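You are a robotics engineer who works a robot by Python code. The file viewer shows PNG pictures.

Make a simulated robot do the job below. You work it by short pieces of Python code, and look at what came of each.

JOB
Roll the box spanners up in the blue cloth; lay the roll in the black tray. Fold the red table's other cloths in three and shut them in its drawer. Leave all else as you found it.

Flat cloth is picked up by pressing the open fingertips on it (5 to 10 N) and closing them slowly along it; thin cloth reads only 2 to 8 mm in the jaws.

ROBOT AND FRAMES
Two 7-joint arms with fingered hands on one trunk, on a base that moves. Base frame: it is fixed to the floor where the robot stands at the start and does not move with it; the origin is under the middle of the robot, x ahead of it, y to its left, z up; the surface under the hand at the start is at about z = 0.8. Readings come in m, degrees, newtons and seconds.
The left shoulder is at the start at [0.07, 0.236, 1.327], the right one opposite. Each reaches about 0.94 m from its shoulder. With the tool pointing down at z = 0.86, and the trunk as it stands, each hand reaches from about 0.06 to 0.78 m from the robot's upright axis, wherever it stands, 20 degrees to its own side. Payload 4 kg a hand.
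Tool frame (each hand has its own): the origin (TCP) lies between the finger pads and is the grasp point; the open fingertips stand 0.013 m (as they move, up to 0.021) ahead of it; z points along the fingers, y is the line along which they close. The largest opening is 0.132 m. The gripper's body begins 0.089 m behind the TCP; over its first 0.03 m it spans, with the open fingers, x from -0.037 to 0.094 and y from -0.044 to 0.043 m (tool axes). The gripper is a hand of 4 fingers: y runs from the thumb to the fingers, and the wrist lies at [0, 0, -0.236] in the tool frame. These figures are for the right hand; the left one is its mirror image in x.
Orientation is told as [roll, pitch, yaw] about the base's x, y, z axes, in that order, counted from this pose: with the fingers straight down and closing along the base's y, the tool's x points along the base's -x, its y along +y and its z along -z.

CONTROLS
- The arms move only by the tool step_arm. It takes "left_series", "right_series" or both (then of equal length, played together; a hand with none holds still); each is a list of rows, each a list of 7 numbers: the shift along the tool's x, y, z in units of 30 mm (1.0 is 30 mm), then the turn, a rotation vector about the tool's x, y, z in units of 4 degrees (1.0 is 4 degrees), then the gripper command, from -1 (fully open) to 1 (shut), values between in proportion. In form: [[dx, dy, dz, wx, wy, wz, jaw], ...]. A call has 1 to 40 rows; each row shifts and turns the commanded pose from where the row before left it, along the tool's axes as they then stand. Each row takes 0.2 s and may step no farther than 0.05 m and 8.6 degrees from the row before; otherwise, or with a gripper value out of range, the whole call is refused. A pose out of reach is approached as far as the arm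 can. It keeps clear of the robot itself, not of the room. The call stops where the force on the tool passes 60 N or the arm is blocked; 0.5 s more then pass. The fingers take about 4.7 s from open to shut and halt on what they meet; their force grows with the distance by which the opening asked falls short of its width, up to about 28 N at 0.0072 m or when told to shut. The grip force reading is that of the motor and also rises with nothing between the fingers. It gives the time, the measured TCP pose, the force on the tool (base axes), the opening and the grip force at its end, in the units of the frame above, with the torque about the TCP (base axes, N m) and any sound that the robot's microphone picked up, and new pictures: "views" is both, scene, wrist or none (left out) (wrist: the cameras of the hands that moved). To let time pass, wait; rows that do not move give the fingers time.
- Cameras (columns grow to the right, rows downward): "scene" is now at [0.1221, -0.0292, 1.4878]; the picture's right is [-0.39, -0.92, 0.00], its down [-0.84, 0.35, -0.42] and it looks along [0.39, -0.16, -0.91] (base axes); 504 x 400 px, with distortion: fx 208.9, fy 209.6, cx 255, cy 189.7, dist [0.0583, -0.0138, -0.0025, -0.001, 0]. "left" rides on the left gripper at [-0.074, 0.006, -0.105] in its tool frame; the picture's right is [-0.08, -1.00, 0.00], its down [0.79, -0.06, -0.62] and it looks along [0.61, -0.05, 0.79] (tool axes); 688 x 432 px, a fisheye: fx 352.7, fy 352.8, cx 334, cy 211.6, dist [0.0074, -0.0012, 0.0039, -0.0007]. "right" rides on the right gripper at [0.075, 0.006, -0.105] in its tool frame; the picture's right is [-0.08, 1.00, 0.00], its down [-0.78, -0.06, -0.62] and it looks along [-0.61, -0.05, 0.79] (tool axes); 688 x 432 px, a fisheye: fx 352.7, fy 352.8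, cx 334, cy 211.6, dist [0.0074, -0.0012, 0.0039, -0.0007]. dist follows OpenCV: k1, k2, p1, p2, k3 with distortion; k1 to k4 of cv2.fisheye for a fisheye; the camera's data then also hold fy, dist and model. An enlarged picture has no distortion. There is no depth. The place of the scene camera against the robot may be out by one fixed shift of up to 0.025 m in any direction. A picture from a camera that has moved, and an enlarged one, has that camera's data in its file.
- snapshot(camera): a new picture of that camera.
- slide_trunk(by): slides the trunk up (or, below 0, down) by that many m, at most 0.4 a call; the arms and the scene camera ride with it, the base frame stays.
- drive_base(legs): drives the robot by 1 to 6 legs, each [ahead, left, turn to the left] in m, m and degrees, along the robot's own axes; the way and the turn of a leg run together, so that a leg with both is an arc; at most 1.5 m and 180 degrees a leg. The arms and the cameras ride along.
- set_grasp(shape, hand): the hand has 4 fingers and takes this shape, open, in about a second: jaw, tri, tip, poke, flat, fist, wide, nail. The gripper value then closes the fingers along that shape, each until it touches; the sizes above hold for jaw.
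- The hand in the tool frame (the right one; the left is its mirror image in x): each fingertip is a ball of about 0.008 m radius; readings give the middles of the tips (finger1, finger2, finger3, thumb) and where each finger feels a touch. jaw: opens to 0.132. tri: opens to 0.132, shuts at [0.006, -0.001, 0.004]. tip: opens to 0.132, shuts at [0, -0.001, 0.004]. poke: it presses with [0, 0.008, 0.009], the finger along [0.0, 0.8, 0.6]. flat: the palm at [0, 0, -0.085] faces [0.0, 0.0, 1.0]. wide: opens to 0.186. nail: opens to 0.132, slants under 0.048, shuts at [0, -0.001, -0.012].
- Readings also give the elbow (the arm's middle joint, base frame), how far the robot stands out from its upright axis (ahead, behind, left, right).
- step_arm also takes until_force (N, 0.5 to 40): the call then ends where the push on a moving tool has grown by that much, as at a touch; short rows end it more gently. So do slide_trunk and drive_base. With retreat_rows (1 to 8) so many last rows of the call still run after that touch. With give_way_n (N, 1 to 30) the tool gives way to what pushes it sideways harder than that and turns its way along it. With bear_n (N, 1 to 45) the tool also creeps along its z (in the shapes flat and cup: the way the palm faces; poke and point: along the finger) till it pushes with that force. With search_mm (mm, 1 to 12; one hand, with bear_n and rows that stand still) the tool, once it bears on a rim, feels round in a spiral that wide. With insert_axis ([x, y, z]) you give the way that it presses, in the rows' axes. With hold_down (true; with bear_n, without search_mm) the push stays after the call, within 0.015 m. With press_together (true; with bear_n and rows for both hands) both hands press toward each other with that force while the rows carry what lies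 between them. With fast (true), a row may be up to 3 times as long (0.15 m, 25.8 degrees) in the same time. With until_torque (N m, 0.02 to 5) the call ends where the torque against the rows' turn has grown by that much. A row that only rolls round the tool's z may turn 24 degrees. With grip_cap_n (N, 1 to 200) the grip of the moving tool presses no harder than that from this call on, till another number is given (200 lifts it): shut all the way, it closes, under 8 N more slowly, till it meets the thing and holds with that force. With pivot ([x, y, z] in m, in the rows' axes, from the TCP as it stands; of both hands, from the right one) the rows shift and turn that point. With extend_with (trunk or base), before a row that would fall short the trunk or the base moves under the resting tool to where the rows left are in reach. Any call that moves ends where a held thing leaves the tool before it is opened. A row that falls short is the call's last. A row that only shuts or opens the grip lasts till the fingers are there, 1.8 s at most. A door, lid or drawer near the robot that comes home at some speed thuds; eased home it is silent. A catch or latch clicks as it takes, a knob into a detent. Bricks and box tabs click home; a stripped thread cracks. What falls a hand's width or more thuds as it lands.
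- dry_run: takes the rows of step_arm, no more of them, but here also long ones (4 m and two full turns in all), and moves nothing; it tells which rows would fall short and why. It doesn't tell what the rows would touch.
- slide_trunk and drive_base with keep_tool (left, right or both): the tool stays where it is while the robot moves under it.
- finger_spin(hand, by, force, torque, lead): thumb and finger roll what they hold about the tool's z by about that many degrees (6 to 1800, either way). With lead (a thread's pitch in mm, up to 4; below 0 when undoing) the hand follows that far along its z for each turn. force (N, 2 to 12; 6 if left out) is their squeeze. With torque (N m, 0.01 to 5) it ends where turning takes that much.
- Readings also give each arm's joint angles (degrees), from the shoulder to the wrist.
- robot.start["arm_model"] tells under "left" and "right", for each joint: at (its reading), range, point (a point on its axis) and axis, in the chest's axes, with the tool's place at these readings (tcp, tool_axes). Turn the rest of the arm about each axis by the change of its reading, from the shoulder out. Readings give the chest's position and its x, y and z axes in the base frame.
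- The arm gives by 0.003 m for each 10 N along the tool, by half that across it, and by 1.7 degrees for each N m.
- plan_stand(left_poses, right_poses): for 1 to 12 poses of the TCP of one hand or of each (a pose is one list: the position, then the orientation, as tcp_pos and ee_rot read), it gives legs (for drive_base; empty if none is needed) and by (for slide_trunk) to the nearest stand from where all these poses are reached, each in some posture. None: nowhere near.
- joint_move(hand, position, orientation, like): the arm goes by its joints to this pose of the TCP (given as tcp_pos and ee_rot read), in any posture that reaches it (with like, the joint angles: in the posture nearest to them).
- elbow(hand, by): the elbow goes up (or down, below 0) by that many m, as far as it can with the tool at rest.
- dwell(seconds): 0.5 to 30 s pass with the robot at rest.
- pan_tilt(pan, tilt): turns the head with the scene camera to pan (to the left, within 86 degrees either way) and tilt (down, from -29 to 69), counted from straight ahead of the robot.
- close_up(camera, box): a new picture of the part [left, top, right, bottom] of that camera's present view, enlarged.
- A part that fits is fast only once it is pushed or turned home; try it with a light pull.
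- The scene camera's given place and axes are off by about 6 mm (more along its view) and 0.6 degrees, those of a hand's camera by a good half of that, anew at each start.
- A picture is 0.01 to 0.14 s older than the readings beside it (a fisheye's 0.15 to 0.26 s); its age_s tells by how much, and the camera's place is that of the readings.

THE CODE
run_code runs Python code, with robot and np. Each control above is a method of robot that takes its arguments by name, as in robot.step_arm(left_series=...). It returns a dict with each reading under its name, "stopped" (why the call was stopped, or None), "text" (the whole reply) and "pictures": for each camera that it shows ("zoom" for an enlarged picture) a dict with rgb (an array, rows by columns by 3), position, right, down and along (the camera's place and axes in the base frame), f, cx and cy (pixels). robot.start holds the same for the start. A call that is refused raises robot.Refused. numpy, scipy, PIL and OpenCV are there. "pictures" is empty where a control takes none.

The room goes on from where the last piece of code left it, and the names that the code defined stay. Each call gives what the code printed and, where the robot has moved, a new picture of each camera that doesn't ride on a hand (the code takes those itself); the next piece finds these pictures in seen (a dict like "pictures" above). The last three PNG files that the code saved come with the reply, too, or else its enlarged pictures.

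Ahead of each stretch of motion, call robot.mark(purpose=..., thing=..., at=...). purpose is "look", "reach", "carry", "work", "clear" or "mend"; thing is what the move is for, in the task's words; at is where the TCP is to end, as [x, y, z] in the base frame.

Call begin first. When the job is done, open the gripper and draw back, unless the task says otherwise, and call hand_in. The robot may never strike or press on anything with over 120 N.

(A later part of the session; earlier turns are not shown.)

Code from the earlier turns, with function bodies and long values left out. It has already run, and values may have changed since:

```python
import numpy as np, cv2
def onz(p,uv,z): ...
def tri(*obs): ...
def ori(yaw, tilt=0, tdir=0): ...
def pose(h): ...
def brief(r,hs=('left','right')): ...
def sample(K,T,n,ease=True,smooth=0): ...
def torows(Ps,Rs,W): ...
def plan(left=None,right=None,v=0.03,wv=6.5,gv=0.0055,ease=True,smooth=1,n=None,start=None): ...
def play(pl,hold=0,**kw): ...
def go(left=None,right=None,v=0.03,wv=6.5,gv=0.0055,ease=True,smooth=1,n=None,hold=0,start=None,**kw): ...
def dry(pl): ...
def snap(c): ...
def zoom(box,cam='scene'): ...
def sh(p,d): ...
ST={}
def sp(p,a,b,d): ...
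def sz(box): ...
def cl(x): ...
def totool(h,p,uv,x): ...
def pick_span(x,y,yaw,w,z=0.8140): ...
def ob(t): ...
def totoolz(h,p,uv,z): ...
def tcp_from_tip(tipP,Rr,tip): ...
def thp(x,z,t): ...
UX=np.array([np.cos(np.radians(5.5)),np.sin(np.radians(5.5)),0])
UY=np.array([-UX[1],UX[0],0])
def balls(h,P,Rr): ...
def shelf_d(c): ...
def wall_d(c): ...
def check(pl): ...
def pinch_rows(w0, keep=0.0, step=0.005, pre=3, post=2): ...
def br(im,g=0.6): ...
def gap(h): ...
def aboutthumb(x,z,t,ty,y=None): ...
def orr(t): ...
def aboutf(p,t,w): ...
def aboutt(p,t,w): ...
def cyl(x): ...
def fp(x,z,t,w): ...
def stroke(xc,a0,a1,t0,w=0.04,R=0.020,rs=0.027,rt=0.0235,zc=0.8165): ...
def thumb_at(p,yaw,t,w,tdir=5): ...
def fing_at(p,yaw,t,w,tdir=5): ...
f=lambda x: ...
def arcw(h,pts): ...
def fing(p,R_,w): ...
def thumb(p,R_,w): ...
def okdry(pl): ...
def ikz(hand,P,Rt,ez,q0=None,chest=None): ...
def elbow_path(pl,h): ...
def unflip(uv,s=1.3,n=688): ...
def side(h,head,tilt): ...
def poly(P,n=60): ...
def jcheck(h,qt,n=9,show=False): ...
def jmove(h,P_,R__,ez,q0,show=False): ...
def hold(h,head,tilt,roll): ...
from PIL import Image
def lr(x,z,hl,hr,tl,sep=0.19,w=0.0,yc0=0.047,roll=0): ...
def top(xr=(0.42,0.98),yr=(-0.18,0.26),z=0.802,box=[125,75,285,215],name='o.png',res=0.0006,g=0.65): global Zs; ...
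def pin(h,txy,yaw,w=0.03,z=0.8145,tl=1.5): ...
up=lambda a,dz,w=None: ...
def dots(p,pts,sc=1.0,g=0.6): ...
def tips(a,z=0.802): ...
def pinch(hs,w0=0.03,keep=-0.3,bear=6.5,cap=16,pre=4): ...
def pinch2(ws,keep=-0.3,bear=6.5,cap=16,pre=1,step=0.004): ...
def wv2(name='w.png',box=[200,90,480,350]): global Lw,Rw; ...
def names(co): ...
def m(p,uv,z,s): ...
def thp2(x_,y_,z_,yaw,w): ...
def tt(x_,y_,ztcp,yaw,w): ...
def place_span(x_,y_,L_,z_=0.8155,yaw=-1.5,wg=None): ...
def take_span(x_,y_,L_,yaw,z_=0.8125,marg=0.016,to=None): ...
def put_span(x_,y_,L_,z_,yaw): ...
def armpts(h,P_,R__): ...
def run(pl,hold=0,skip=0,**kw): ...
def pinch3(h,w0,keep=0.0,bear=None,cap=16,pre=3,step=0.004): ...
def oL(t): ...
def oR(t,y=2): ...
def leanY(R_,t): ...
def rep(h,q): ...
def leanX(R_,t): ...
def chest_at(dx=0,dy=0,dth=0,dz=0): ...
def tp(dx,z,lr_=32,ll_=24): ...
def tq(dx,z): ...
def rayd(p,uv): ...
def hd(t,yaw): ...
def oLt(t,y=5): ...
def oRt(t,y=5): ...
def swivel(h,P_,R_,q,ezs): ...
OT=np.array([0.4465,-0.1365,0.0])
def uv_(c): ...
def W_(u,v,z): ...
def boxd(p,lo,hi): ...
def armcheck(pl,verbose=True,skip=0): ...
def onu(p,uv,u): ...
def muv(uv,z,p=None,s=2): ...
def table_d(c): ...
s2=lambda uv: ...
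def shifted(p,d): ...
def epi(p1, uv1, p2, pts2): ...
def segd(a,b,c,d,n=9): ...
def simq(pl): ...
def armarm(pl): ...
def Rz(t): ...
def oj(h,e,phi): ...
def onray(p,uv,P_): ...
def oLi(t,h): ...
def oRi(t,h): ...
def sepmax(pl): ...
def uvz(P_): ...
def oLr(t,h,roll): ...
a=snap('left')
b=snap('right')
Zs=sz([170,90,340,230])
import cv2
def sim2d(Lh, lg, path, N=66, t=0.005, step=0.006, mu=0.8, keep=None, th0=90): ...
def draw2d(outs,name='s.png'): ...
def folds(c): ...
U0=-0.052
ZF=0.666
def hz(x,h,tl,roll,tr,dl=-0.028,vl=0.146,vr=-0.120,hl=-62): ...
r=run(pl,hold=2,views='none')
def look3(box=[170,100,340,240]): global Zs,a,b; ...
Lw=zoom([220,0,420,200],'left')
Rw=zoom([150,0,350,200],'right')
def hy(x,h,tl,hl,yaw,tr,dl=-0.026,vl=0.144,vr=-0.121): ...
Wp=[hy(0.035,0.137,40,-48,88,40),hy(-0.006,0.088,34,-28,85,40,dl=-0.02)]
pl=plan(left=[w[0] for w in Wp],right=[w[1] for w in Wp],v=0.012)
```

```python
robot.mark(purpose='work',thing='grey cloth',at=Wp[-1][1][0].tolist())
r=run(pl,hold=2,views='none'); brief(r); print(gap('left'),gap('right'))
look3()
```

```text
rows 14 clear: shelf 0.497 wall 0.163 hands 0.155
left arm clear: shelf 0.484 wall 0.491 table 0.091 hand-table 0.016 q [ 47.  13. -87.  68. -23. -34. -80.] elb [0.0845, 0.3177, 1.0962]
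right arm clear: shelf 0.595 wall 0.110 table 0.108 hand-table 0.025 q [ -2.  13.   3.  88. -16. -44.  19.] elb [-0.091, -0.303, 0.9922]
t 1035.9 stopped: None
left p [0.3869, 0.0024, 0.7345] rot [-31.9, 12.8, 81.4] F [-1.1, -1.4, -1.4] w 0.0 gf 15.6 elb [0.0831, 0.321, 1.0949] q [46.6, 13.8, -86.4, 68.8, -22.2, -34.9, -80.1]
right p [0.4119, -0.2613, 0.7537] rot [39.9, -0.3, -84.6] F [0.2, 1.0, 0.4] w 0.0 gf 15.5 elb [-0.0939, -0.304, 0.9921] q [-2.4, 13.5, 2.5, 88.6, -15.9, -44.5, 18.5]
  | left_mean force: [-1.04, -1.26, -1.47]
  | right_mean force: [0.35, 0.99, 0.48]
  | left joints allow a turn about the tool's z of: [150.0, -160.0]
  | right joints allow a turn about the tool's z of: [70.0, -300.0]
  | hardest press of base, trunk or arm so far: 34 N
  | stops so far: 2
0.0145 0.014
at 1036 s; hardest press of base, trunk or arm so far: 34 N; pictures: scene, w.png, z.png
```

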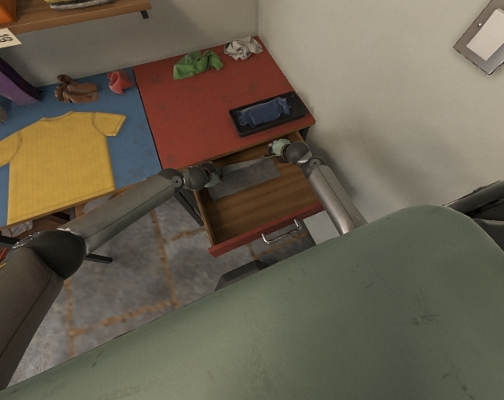

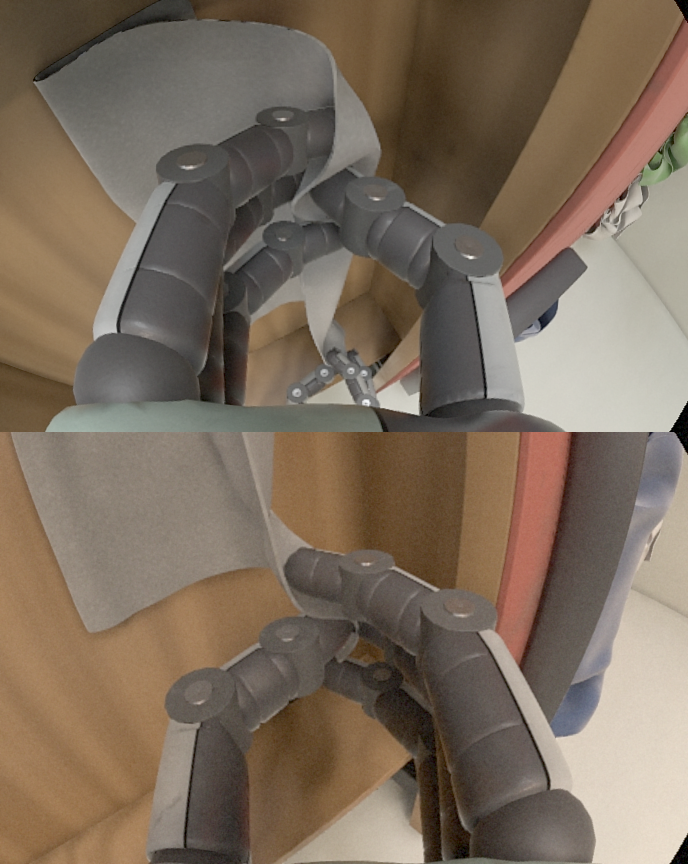

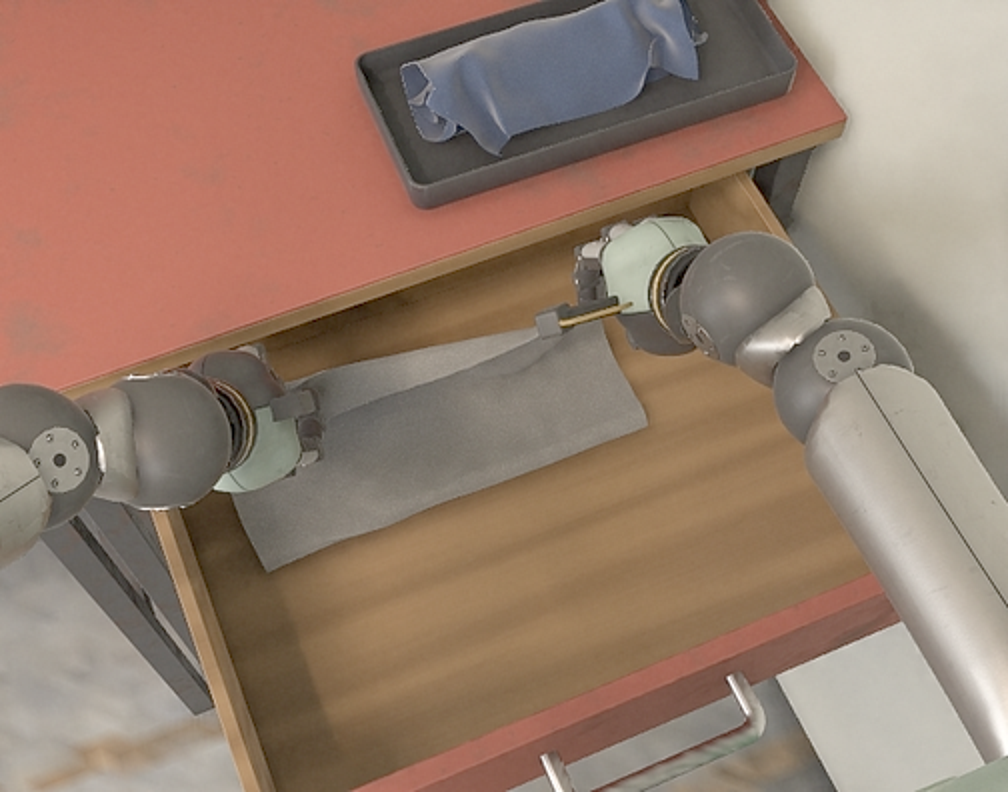

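```python
print('scene fold',[uvz(m(Zs,q_,0.671,2)) for q_ in [(271,571),(450,500),(648,426)]])
print('L fold',uvz(onz(a,(35,78),0.667)),uvz(onz(a,(135,222),0.667)),'bottom corner',uvz(onz(a,(195,18),0.663)),uvz(onz(a,(190,0),0.663)),'2nd layer side',uvz(onz(a,(195,22),0.668)))
print('R fold',uvz(onz(b,(90,200),0.671)),uvz(onz(b,(12,2),0.671)),'side',uvz(onz(b,(200,152),0.672)))
print(tri((a,(35,78)),(Zs,s2((271,571)))),tri((b,(90,200)),(Zs,s2((648,426)))))
Lw=zoom([20,0,400,380],'left'); Image.fromarray(br(Lw['rgb'],0.5)).save('w.png')
```

```text
scene fold [array([-0.133,  0.199,  0.671]), array([-0.131,  0.055,  0.671]), array([-0.132, -0.111,  0.671])]
L fold [-0.133  0.2    0.667] [-0.134  0.102  0.667] bottom corner [-0.067  0.192  0.663] [-0.067  0.201  0.663] 2nd layer side [-0.068  0.193  0.668]
R fold [-0.13  -0.121  0.671] [-0.131 -0.023  0.671] side [-0.068 -0.124  0.672]
(array([0.2957, 0.0495, 0.6677]), [0.0007360276179469771, 0.0007360276179468826]) (array([ 0.328 , -0.2642,  0.6715]), [0.004839525050358709, 0.0048395250503587214])
at 1036 s; hardest press of base, trunk or arm so far: 34 N; pictures: w.png
```

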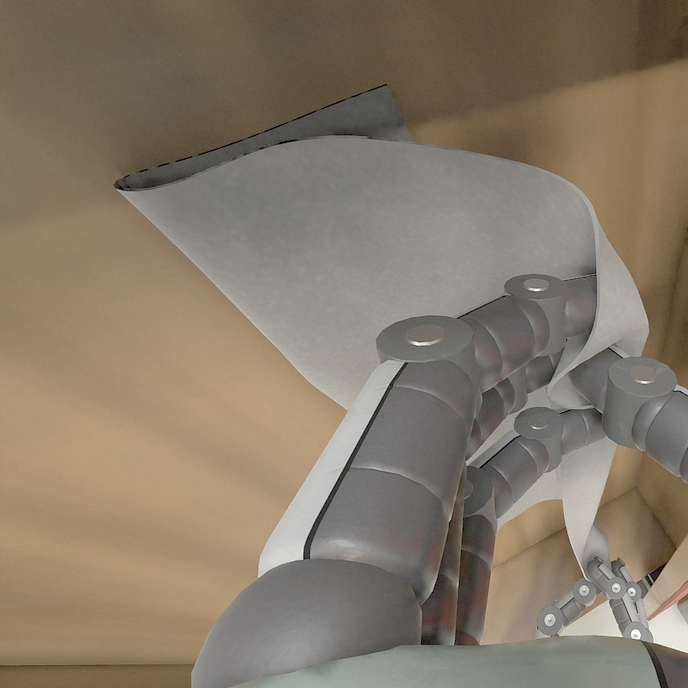

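```python
Wp=[hy(0.04,0.138,40,-48,88,40),hy(0.104,0.174,46,-62,88,40,dl=-0.037),hy(0.05,0.124,38,-48,86,40,dl=-0.034),hy(0.003,0.076,26,-20,80,38,dl=-0.026,vl=0.142)]
for h,w in zip(('left','right'),Wp[-1]): print(h,[round(table_d(c)-r_,3) for c,r_ in balls(h,w[0],w[1])])
robot.mark(purpose='work',thing='grey cloth',at=Wp[-1][1][0].tolist())
pl=plan(left=[w[0] for w in Wp[:2]],right=[w[1] for w in Wp[:2]],v=0.015)
r=run(pl,hold=0,views='none'); brief(r)
pl=plan(left=[w[0] for w in Wp[2:]],right=[w[1] for w in Wp[2:]],v=0.012)
print(armcheck(pl))
```

```text
left [0.021, 0.038, 0.04, 0.093, 0.131, 0.024]
right [0.083, 0.092, 0.066, 0.13, 0.156, 0.033]
rows 12 clear: shelf 0.497 wall 0.163 hands 0.155
left arm clear: shelf 0.484 wall 0.491 table 0.091 hand-table 0.016 q [ 40.  32. -80.  94. -25. -18. -72.] elb [0.0235, 0.4228, 1.0956]
right arm clear: shelf 0.595 wall 0.110 table 0.108 hand-table 0.025 q [-20.  12.  14. 118. -31. -55.  29.] elb [-0.1985, -0.3095, 1.0018]
t 1038.6 stopped: None
left p [0.2765, -0.0076, 0.8028] rot [-27.5, 38.5, 78.1] F [0.0, -1.0, -1.7] w 0.0 gf 16.3 elb [0.024, 0.425, 1.0979] q [40.1, 32.7, -80.6, 95.1, -24.0, -18.4, -71.3]
right p [0.3032, -0.2723, 0.8406] rot [39.7, 0.1, -85.1] F [0.2, 0.6, 0.5] w 0.0 gf 16.4 elb [-0.1992, -0.3072, 1.0012] q [-20.0, 11.3, 14.3, 118.0, -32.0, -55.0, 30.0]
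  | left joints allow a turn about the tool's z of: [140.0, -290.0]
  | right joints allow a turn about the tool's z of: [50.0, -250.0]
  | hardest press of base, trunk or arm so far: 34 N
  | stops so far: 2
left arm clear: shelf 0.466 wall 0.462 table 0.095 hand-table 0.021 q [ 49.   6. -88.  59. -33. -37. -79.] elb [0.0998, 0.2772, 1.1048]
right arm clear: shelf 0.601 wall 0.109 table 0.102 hand-table 0.033 q [ -2.  13.   3.  87. -16. -45.  18.] elb [-0.0925, -0.3011, 0.9917]
0.09548609884486434
at 1039 s; hardest press of base, trunk or arm so far: 34 N; pictures: scene
```

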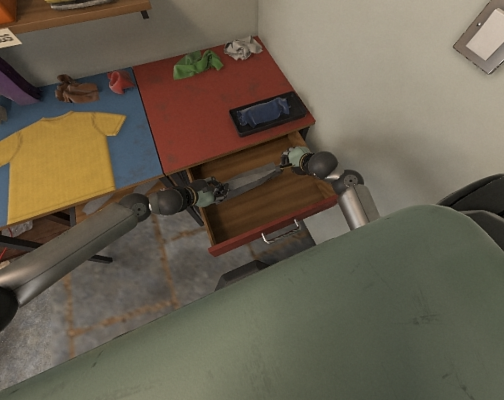

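```python
r=run(pl,hold=2,views='none'); brief(r); print(gap('left'),gap('right'))
look3()
```

```text
rows 14 clear: shelf 0.503 wall 0.163 hands 0.140
left arm clear: shelf 0.466 wall 0.462 table 0.095 hand-table 0.021 q [ 49.   6. -88.  59. -33. -37. -79.] elb [0.0998, 0.2772, 1.1048]
right arm clear: shelf 0.601 wall 0.109 table 0.102 hand-table 0.033 q [ -2.  13.   3.  87. -16. -45.  18.] elb [-0.0925, -0.3011, 0.9917]
t 1042.1 stopped: None
left p [0.3787, -0.0012, 0.7161] rot [-25.4, 4.1, 79.2] F [-0.8, -0.8, -1.4] w 0.0 gf 15.9 elb [0.101, 0.279, 1.1052] q [49.5, 6.6, -87.8, 60.1, -33.5, -37.8, -78.3]
right p [0.4034, -0.2624, 0.7417] rot [38.3, 0.3, -85.1] F [0.1, 1.1, 0.7] w 0.0 gf 16.3 elb [-0.0961, -0.301, 0.991] q [-2.7, 12.8, 3.3, 87.7, -16.7, -45.0, 18.5]
  | left_mean force: [-0.85, -0.84, -1.29]
  | right_mean force: [0.3, 1.18, 0.54]
  | left joints allow a turn about the tool's z of: [150.0, -150.0]
  | right joints allow a turn about the tool's z of: [70.0, -300.0]
  | hardest press of base, trunk or arm so far: 34 N
  | stops so far: 2
0.0145 0.014
at 1042 s; hardest press of base, trunk or arm so far: 34 N; pictures: scene, w.png, z.png
```

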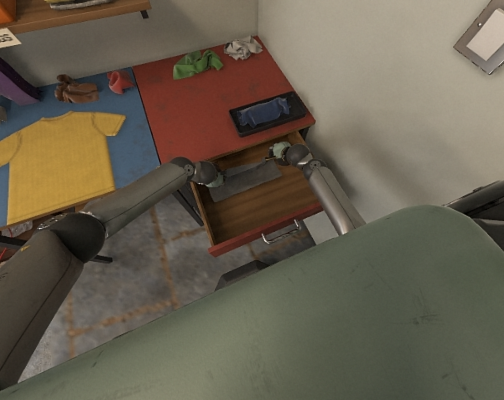

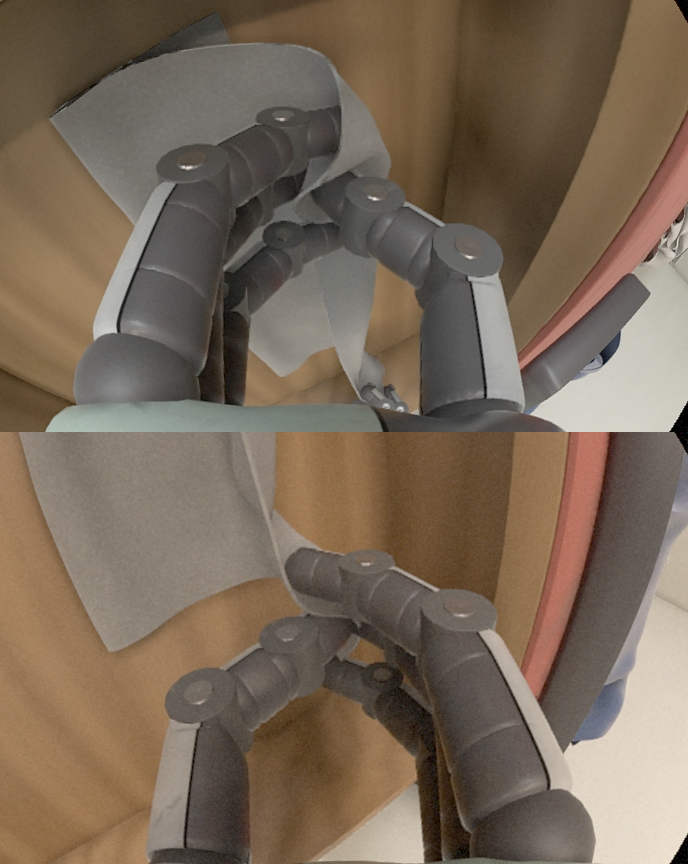

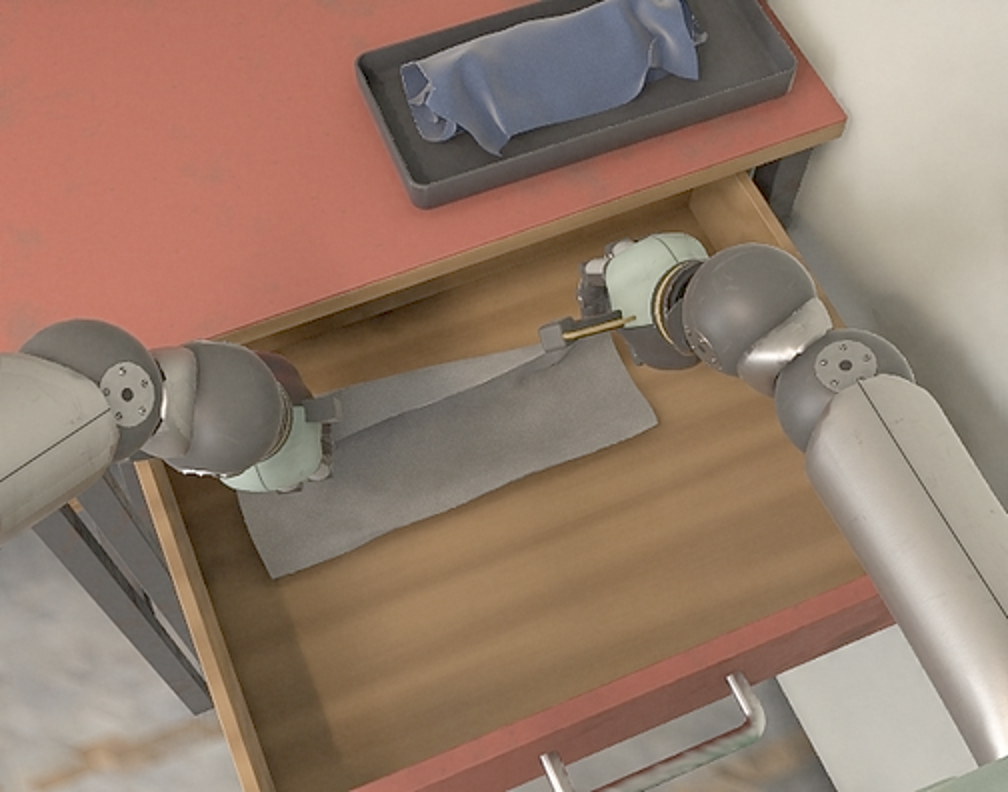

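```python
print('scene fold',[uvz(m(Zs,q_,0.671,2)) for q_ in [(273,578),(450,508),(657,425)]])
print('L fold',uvz(onz(a,(51,116),0.667)),'bottom corner',uvz(onz(a,(216,12),0.663)),uvz(onz(a,(229,42),0.663)))
print('R fold',uvz(onz(b,(109,220),0.671)),uvz(onz(b,(19,2),0.671)),'side',uvz(onz(b,(200,168),0.672)))
Lw=zoom([20,0,420,400],'left'); Rw=zoom([60,0,400,340],'right'); Image.fromarray(np.hstack([br(Lw['rgb'],0.5),br(Rw['rgb'],0.5)])).save('w.png')
```

```text
scene fold [array([-0.139,  0.199,  0.671]), array([-0.137,  0.058,  0.671]), array([-0.134, -0.118,  0.671])]
L fold [-0.144  0.196  0.667] bottom corner [-0.069  0.203  0.663] [-0.067  0.19   0.663]
R fold [-0.136 -0.129  0.671] [-0.137 -0.024  0.671] side [-0.084 -0.125  0.672]
at 1042 s; hardest press of base, trunk or arm so far: 34 N; pictures: w.png
```

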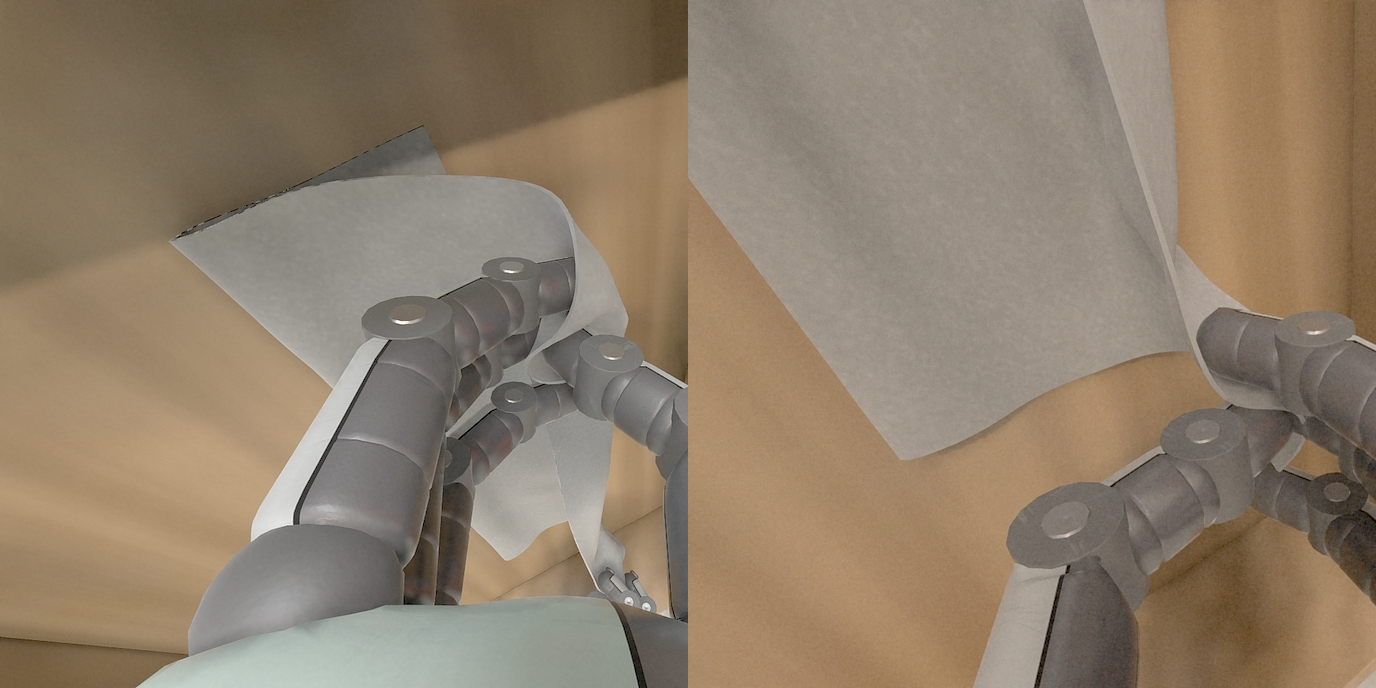

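```python
Wp=[hy(0.035,0.056,22,-12,52,40,dl=-0.012,vl=0.152,vr=-0.119),hy(0.071,0.028,16,0,15,42,dl=-0.004,vl=0.163,vr=-0.117)]
for h,w in zip(('left','right'),Wp[-1]): print(h,[round(table_d(c)-r_,3) for c,r_ in balls(h,w[0],w[1])])
robot.mark(purpose='work',thing='grey cloth',at=Wp[-1][1][0].tolist())
pl=plan(left=[w[0] for w in Wp],right=[w[1] for w in Wp],v=0.012); print(armarm(pl))
r=run(pl,hold=2,views='none'); brief(r); print(gap('left'),gap('right'))
look3()
```

```text
left [0.047, 0.059, 0.036, 0.084, 0.126, 0.032]
right [0.088, 0.095, 0.063, 0.068, 0.062, 0.025]
(0.139, {'left': (array([  59.,   -0., -110.,   60.,  -47.,  -30., -114.]), np.float64(0.0)), 'right': (array([-13.,  12.,   2.,  88., -10., -32.,  15.]), np.float64(0.0))})
rows 13 clear: shelf 0.502 wall 0.163 hands 0.139
left arm clear: shelf 0.464 wall 0.445 table 0.087 hand-table 0.021 q [  59.   -0. -110.   60.  -47.  -30. -114.] elb [0.1318, 0.2417, 1.1436]
right arm clear: shelf 0.602 wall 0.123 table 0.048 hand-table 0.025 q [-13.  12.   2.  88. -10. -32.  15.] elb [-0.1586, -0.3033, 0.9931]
t 1045.3 stopped: None
left p [0.3082, 0.0133, 0.6892] rot [-4.5, -15.3, 15.3] F [-0.5, -2.5, -1.1] w 0.0 gf 16.3 elb [0.132, 0.2441, 1.145] q [59.6, 0.1, -110.9, 61.0, -46.8, -29.9, -113.3]
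right p [0.3349, -0.264, 0.6947] rot [41.6, -0.2, -85.1] F [0.4, 3.4, 0.7] w 0.0 gf 15.5 elb [-0.161, -0.3043, 0.9941] q [-13.7, 12.5, 1.4, 89.0, -9.1, -32.7, 14.6]
  | left_mean force: [-0.54, -2.8, -1.18]
  | right_mean force: [0.32, 3.46, 0.66]
  | left joints allow a turn about the tool's z of: [90.0, -260.0]
  | right joints allow a turn about the tool's z of: [70.0, -290.0]
  | hardest press of base, trunk or arm so far: 34 N
  | stops so far: 2
0.0146 0.014
at 1045 s; hardest press of base, trunk or arm so far: 34 N; pictures: scene, w.png, z.png
```

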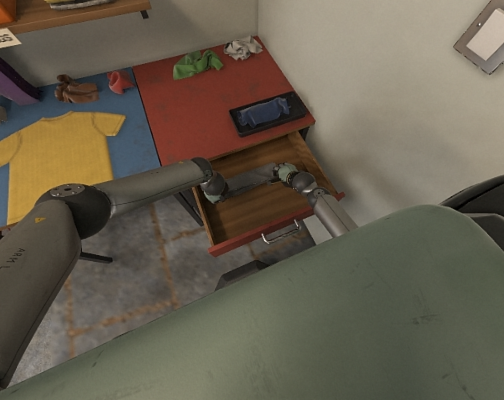

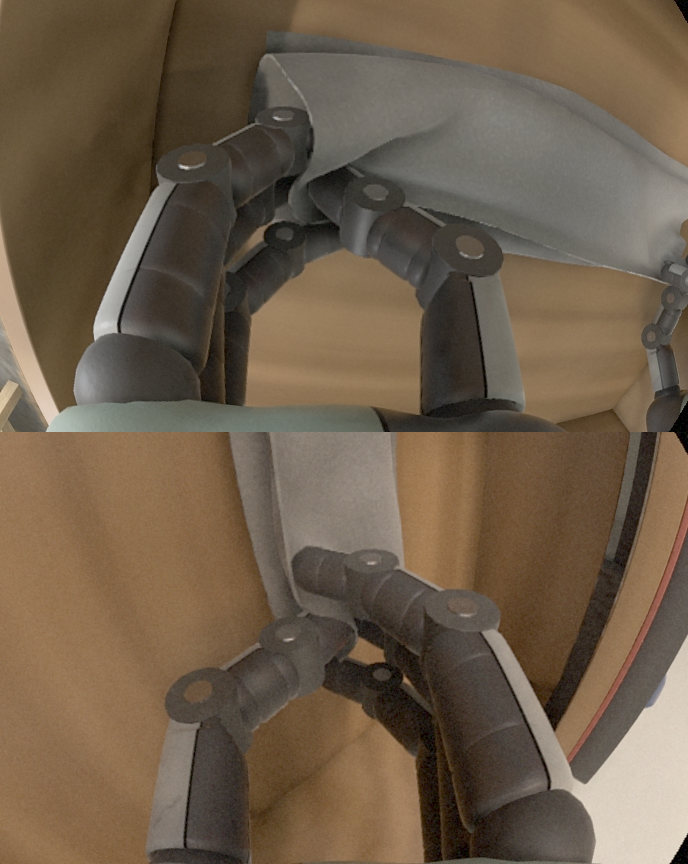

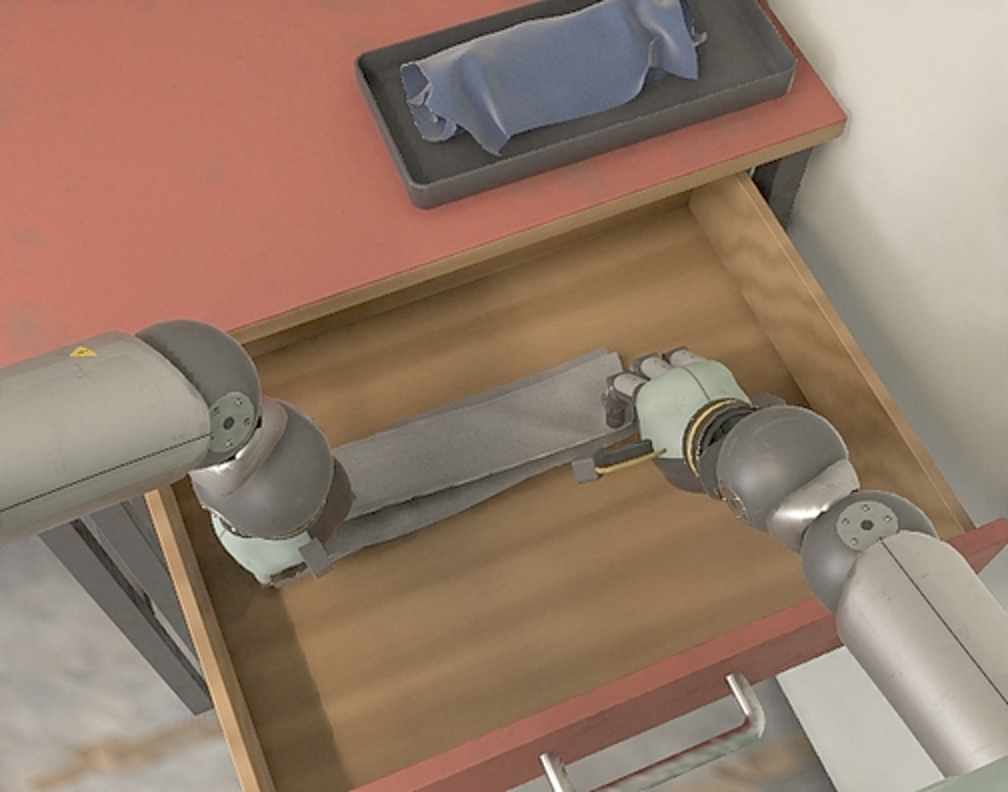

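```python
print('L bottom',[uvz(onz(a,q_,0.663)) for q_ in [(268,33),(400,50)]],'2nd fold',[uvz(onz(a,q_,0.668)) for q_ in [(266,55),(400,60),(550,108)]])
print('L top edge',[uvz(onz(a,q_,0.683)) for q_ in [(445,212),(600,263)]],'first fold',[uvz(onz(a,q_,0.667)) for q_ in [(540,258),(600,265)]])
print('R bottom',uvz(onz(b,(396,2),0.667)),'2nd fold',uvz(onz(b,(391,2),0.672)),uvz(onz(b,(402,120),0.672)),'top edge',uvz(onz(b,(271,2),0.688)),'first',uvz(onz(b,(230,2),0.671)))
Lw=zoom([180,0,520,340],'left'); Rw=zoom([180,0,480,300],'right'); Image.fromarray(np.hstack([br(Lw['rgb'],0.5),br(Rw['rgb'],0.5)])).save('w.png')
```

```text
L bottom [array([-0.069,  0.198,  0.663]), array([-0.064,  0.144,  0.663])] 2nd fold [array([-0.078,  0.197,  0.668]), array([-0.069,  0.145,  0.668]), array([-0.066,  0.065,  0.668])]
L top edge [array([-0.124,  0.113,  0.683]), array([-0.135, -0.004,  0.683])] first fold [array([-0.145,  0.032,  0.667]), array([-0.144, -0.029,  0.667])]
R bottom [-0.053 -0.057  0.667] 2nd fold [-0.063 -0.056  0.672] [-0.056 -0.117  0.672] top edge [-0.133 -0.048  0.688] first [-0.137 -0.046  0.671]
at 1045 s; hardest press of base, trunk or arm so far: 34 N; pictures: w.png
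```

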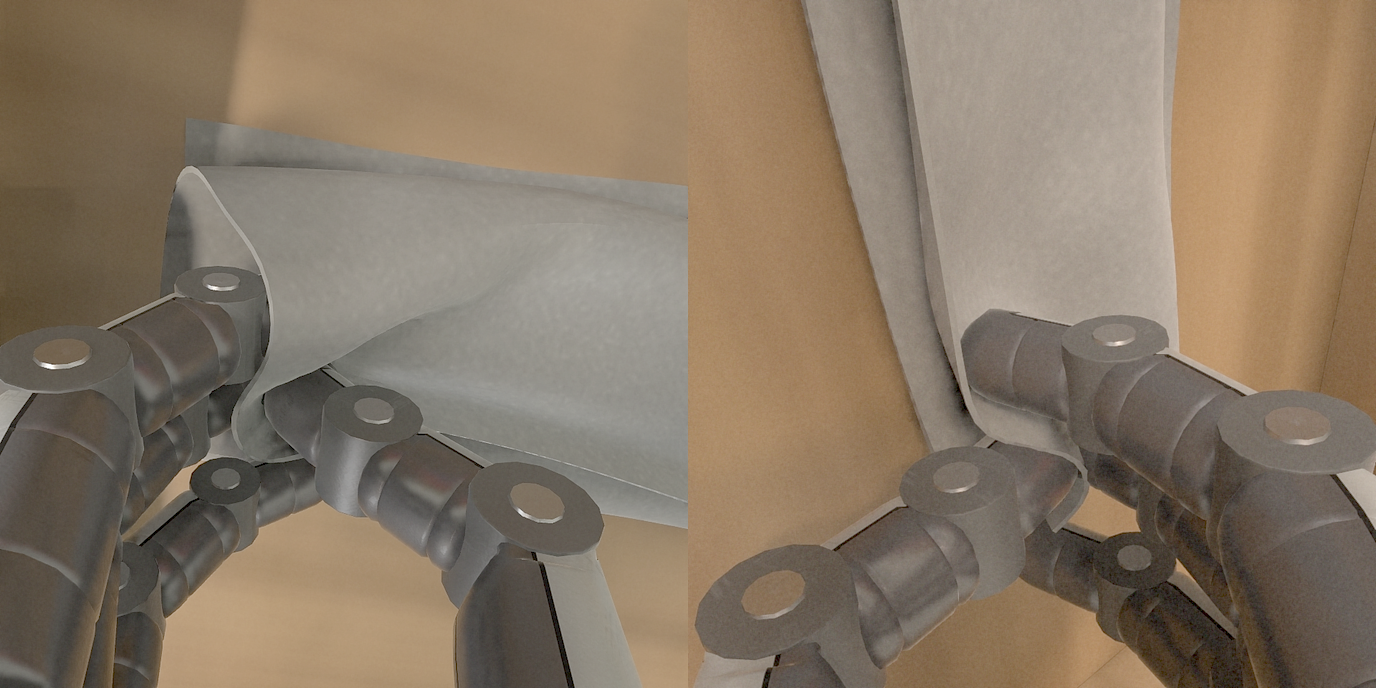

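```python
pl_,Rl_=pose('left'); pr_,Rr_=pose('right')
robot.mark(purpose='clear',thing='grey cloth',at=(pr_+np.array([-0.03,0,0.07])).tolist())
oL1=(pl_+np.array([0,0.002,0.0]),Rl_,0.028); oR1=(pr_+Rr_[:,1]*0.007+np.array([0,0,-0.003]),Rr_,0.026)
r=run(plan(left=[oL1],right=[oR1]),hold=1,views='none')
wv2(box=[180,0,500,320]); brief(r)
```

```text
rows 8 clear: shelf 0.516 wall 0.169 hands 0.141
left arm clear: shelf 0.487 wall 0.446 table 0.085 hand-table 0.031 q [  60.    0. -111.   60.  -47.  -29. -114.] elb [0.1324, 0.2435, 1.1449]
right arm clear: shelf 0.679 wall 0.137 table 0.049 hand-table 0.026 q [-13.  12.   1.  88.  -9. -33.  15.] elb [-0.154, -0.3034, 0.9925]
t 1049.5 stopped: None
left p [0.3083, 0.0164, 0.6895] rot [-4.5, -15.3, 15.6] F [-0.5, 0.2, -1.0] w 0.0266 gf 0.0 elb [0.132, 0.2471, 1.1459] q [59.7, 0.5, -110.9, 61.5, -46.8, -30.0, -113.1]
right p [0.3402, -0.2641, 0.6955] rot [41.6, -0.3, -85.0] F [0.4, 0.8, 0.6] w 0.0248 gf 0.0 elb [-0.157, -0.3039, 0.993] q [-12.9, 12.5, 1.3, 88.5, -9.2, -33.1, 14.6]
  | left joints allow a turn about the tool's z of: [90.0, -260.0]
  | right joints allow a turn about the tool's z of: [70.0, -290.0]
  | hardest press of base, trunk or arm so far: 34 N
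  | stops so far: 2
at 1050 s; hardest press of base, trunk or arm so far: 34 N; pictures: scene, w.png
```

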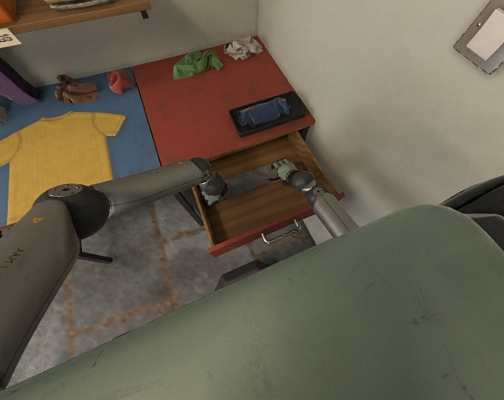

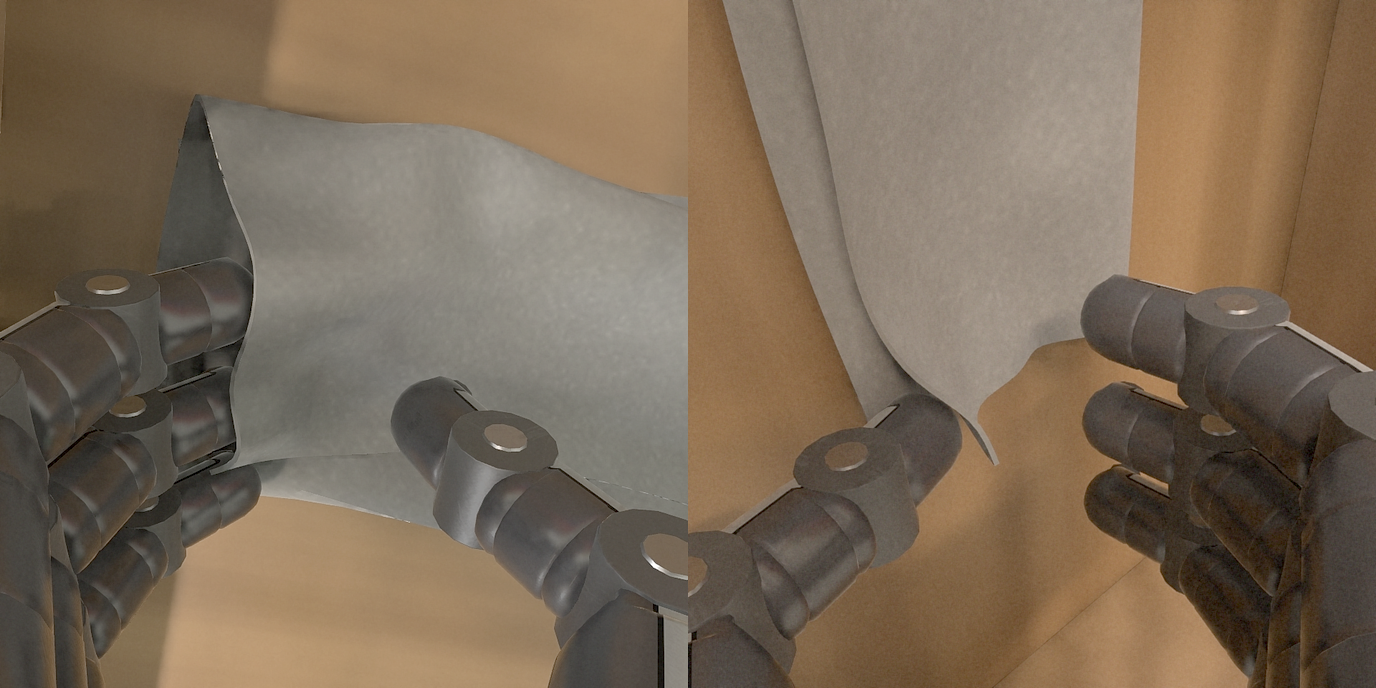

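```python
pl_,Rl_=pose('left'); pr_,Rr_=pose('right')
pl=plan(left=[(pl_-UX*0.02+UY*0.006+np.array([0,0,0.003]),Rl_,0.028),(pl_-UX*0.045+UY*0.012+np.array([0,0,0.04]),Rl_,0.028),(pl_-UX*0.04+UY*0.03+np.array([0,0,0.12]),ori(30,25,-10),0.028)],
        right=[(pr_-UX*0.018+np.array([0,0,0.002]),Rr_,0.026),(pr_-UX*0.035+np.array([0,0,0.04]),Rr_,0.026),(pr_-UX*0.03-UY*0.01+np.array([0,0,0.12]),oRi(45,5),0.026)],v=0.016)
r=run(pl,hold=2,views='none'); brief(r)
look3()
def topd(name='o.png',z=0.672):
    global Zs
    Zs=sz([185,125,345,250])
    # ortho in drawer axes
    res=0.0005; us=np.arange(0.06,-0.35,-res); vs=np.arange(0.27,-0.27,-res); U,V=np.meshgrid(us,vs,indexing='ij')
    P_=OT[None,None]+U[...,None]*UX+V[...,None]*UY+np.array([0,0,z]); d=P_-np.array(Zs['position'])
    X=d@np.array(Zs['right']);Y=d@np.array(Zs['down']);Z_=d@np.array(Zs['along'])
    im=cv2.remap(br(Zs['rgb']),(Zs['cx']+Zs['f']*X/Z_).astype(np.float32),(Zs['cy']+Zs['f']*Y/Z_).astype(np.float32),cv2.INTER_CUBIC)
    for u in np.arange(0.05,-0.35,-0.05): y=int((0.06-u)/res); cv2.line(im,(0,y),(12,y),(255,255,0),1); cv2.putText(im,'%.2f'%u,(14,y+4),0,0.4,(255,255,0),1)
    for v in np.arange(0.25,-0.27,-0.05): x=int((0.27-v)/res); cv2.line(im,(x,0),(x,12),(255,255,0),1); cv2.putText(im,'%.2f'%v,(x-14,24),0,0.4,(255,255,0),1)
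    Image.fromarray(im).save(name)
topd()
```

```text
rows 12 clear: shelf 0.516 wall 0.158 hands 0.144
left arm clear: shelf 0.486 wall 0.449 table 0.085 hand-table 0.025 q [  64.   18. -103.   99.  -57.  -49.  -86.] elb [0.1321, 0.3507, 1.1779]
right arm clear: shelf 0.679 wall 0.114 table 0.049 hand-table 0.027 q [-23.  15.   9. 113. -19. -44.  24.] elb [-0.2092, -0.3267, 1.0095]
t 1052.5 stopped: None
left p [0.266, 0.0423, 0.81] rot [-16.4, -19.0, 32.8] F [-1.0, -0.1, -1.3] w 0.0266 gf 0.0 elb [0.1332, 0.3499, 1.178] q [64.6, 17.6, -102.7, 99.4, -58.1, -49.3, -84.6]
right p [0.3109, -0.2769, 0.8158] rot [45.1, 0.0, -85.2] F [0.3, 0.5, 0.4] w 0.0248 gf 0.0 elb [-0.2131, -0.3261, 1.011] q [-23.2, 14.8, 8.7, 113.4, -18.1, -43.5, 23.6]
  | left_mean force: [-1.0, -0.12, -1.28]
  | right_mean force: [0.23, 0.51, 0.49]
  | left joints allow a turn about the tool's z of: [120.0, -360.0]
  | right joints allow a turn about the tool's z of: [70.0, -240.0]
  | hardest press of base, trunk or arm so far: 34 N
  | stops so far: 2
at 1053 s; hardest press of base, trunk or arm so far: 34 N; pictures: scene, w.png, z.png, o.png
```

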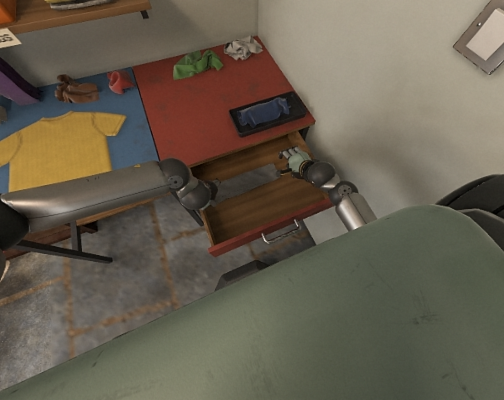

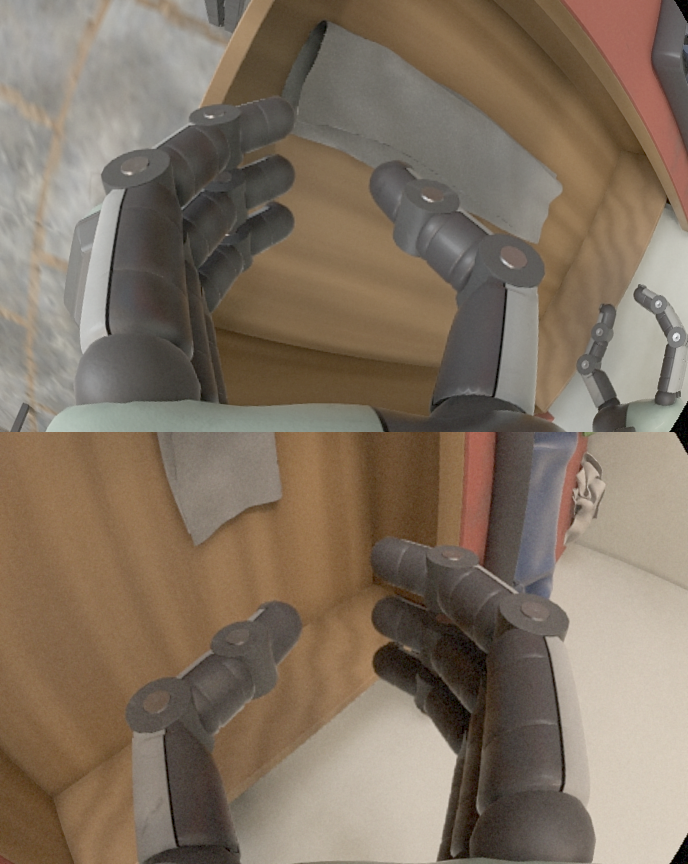

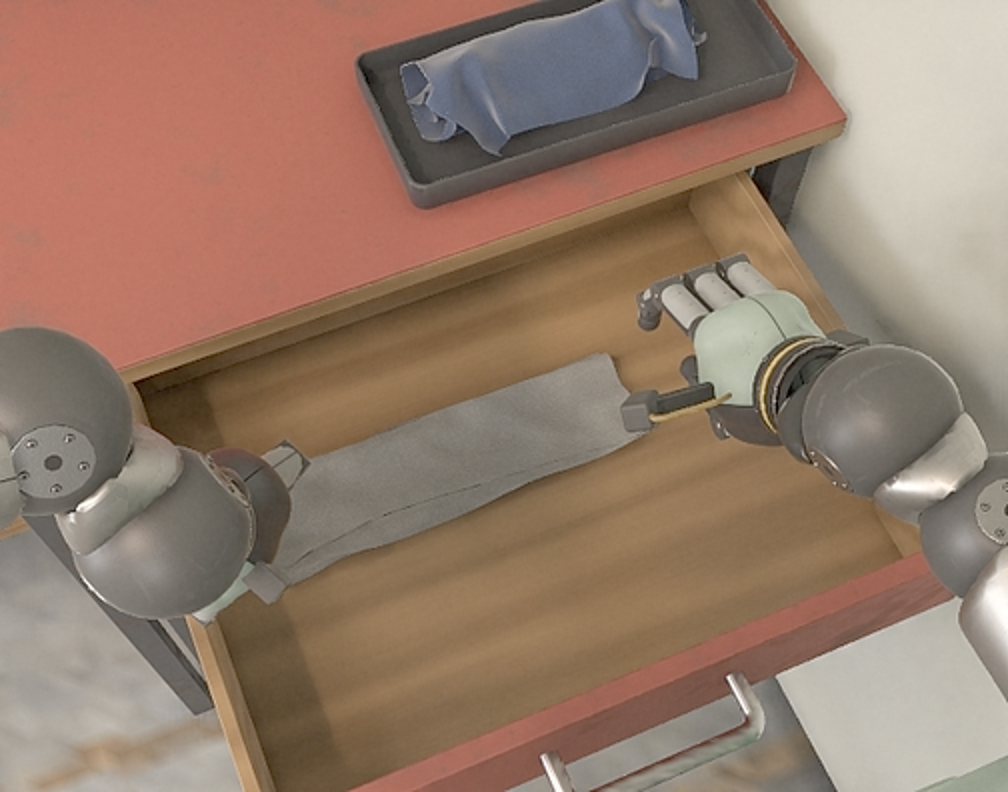

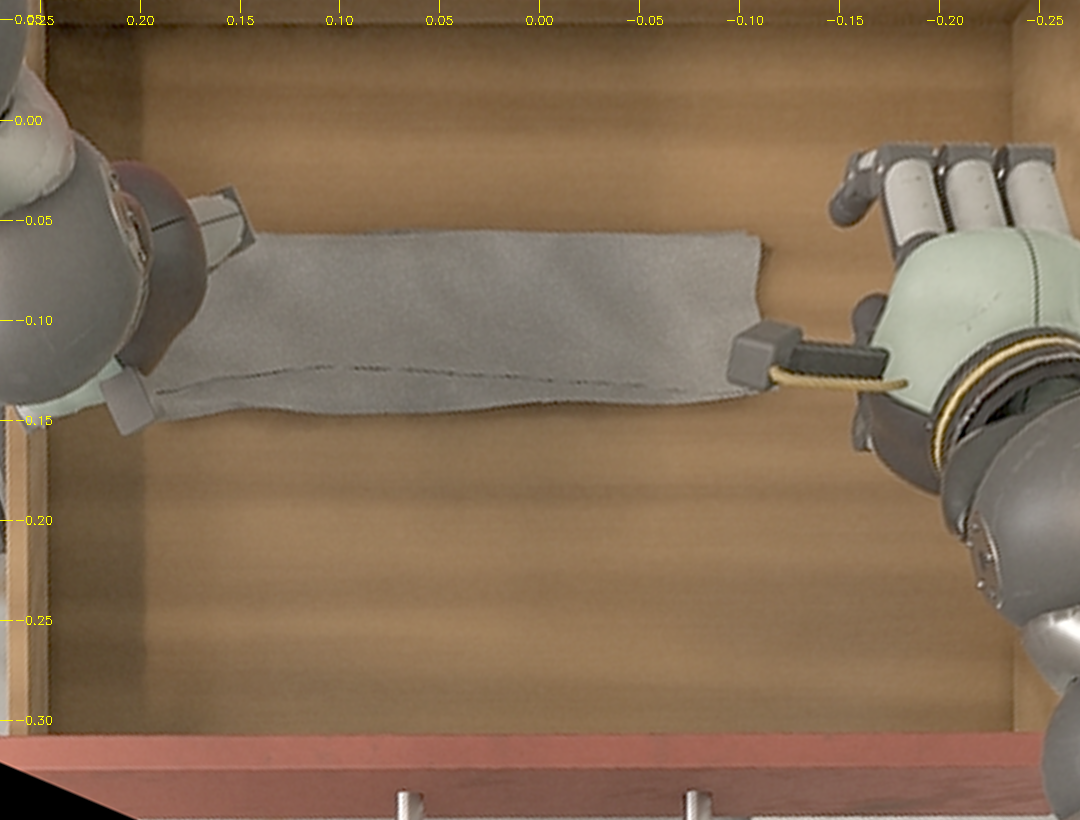

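```python
bx,by,bh=ST['robot x, y, heading']; 
def RB(a_,l_,z): 
    bx,by,bh=ST['robot x, y, heading']; return np.array([bx,by,0])+Rz(bh)@np.array([a_,l_,z])
import re
for h,sgn in (('right',-1),('left',1)):
  for z in (0.72,):
    for aa in (0.10,0.06,0.03,0.0,-0.03,-0.06):
        R_=ori(5.2 if h=='left' else 5.2,45,5.2-sgn*90)
        pl=plan(**{h:[(RB(0.3,sgn*0.05,0.80),R_,0.0),(RB(0.18,0.0,z),R_,0.0),(RB(aa,0.0,z),R_,0.0)]},v=0.04,wv=8)
        t=dry(pl); print(h,z,aa,len(pl[h][0]),t[:170].replace('\n',' '))
```

```text
right 0.72 0.1 21 every row is in reach right fingertips at the last pose, as now bent (base frame): [[-0.137, 0.029, 0.731], [-0.114, 0.031, 0.731], [-0.091, 0.033, 0.731], [-0.111, 0.0, 
right 0.72 0.06 22 every row is in reach right fingertips at the last pose, as now bent (base frame): [[-0.177, 0.025, 0.731], [-0.154, 0.028, 0.731], [-0.131, 0.03, 0.731], [-0.151, -0.003
right 0.72 0.03 22 right hand would fall short: row 21 (row 21: the arm would meet the robot's body; short by 0.011 m and 0.0 degrees; no clear posture reaches the last pose from here; it d
right 0.72 0.0 23 right hand would fall short: row 21, 22 (row 21: the arm would meet the robot's body; short by 0.02 m and 0.0 degrees; no clear posture reaches the last pose from here; i
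right 0.72 -0.03 24 right hand would fall short: row 21, 22, 23 (row 21: the arm would meet the robot's body; short by 0.021 m and 0.0 degrees; no clear posture reaches the last pose from he
right 0.72 -0.06 25 right hand would fall short: row 21, 22, 23, 24 (row 21: the arm would meet the robot's body; short by 0.016 m and 0.0 degrees; no clear posture reaches the last pose fro
left 0.72 0.1 15 every row is in reach left fingertips at the last pose, as now bent (base frame): [[-0.09, 0.028, 0.699], [-0.112, 0.026, 0.699], [-0.135, 0.024, 0.699], [-0.11, -0.005, 
left 0.72 0.06 16 every row is in reach left fingertips at the last pose, as now bent (base frame): [[-0.129, 0.025, 0.699], [-0.152, 0.023, 0.699], [-0.175, 0.02, 0.698], [-0.149, -0.008,
left 0.72 0.03 17 every row is in reach left fingertips at the last pose, as now bent (base frame): [[-0.159, 0.022, 0.699], [-0.182, 0.02, 0.699], [-0.205, 0.018, 0.698], [-0.179, -0.011,
left 0.72 0.0 18 every row is in reach left fingertips at the last pose, as now bent (base frame): [[-0.189, 0.02, 0.699], [-0.212, 0.018, 0.699], [-0.235, 0.015, 0.698], [-0.209, -0.014,
left 0.72 -0.03 18 left hand would fall short: row 17 (row 17: the arm would meet the robot's body; short by 0.01 m and 0.0 degrees; no clear posture reaches the last pose from here; it doe
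left 0.72 -0.06 19 left hand would fall short: row 17, 18 (row 17: the arm would meet the robot's body; short by 0.02 m and 0.0 degrees; no clear posture reaches the last pose from here; it
at 1053 s; hardest press of base, trunk or arm so far: 34 N; pictures: scene
```

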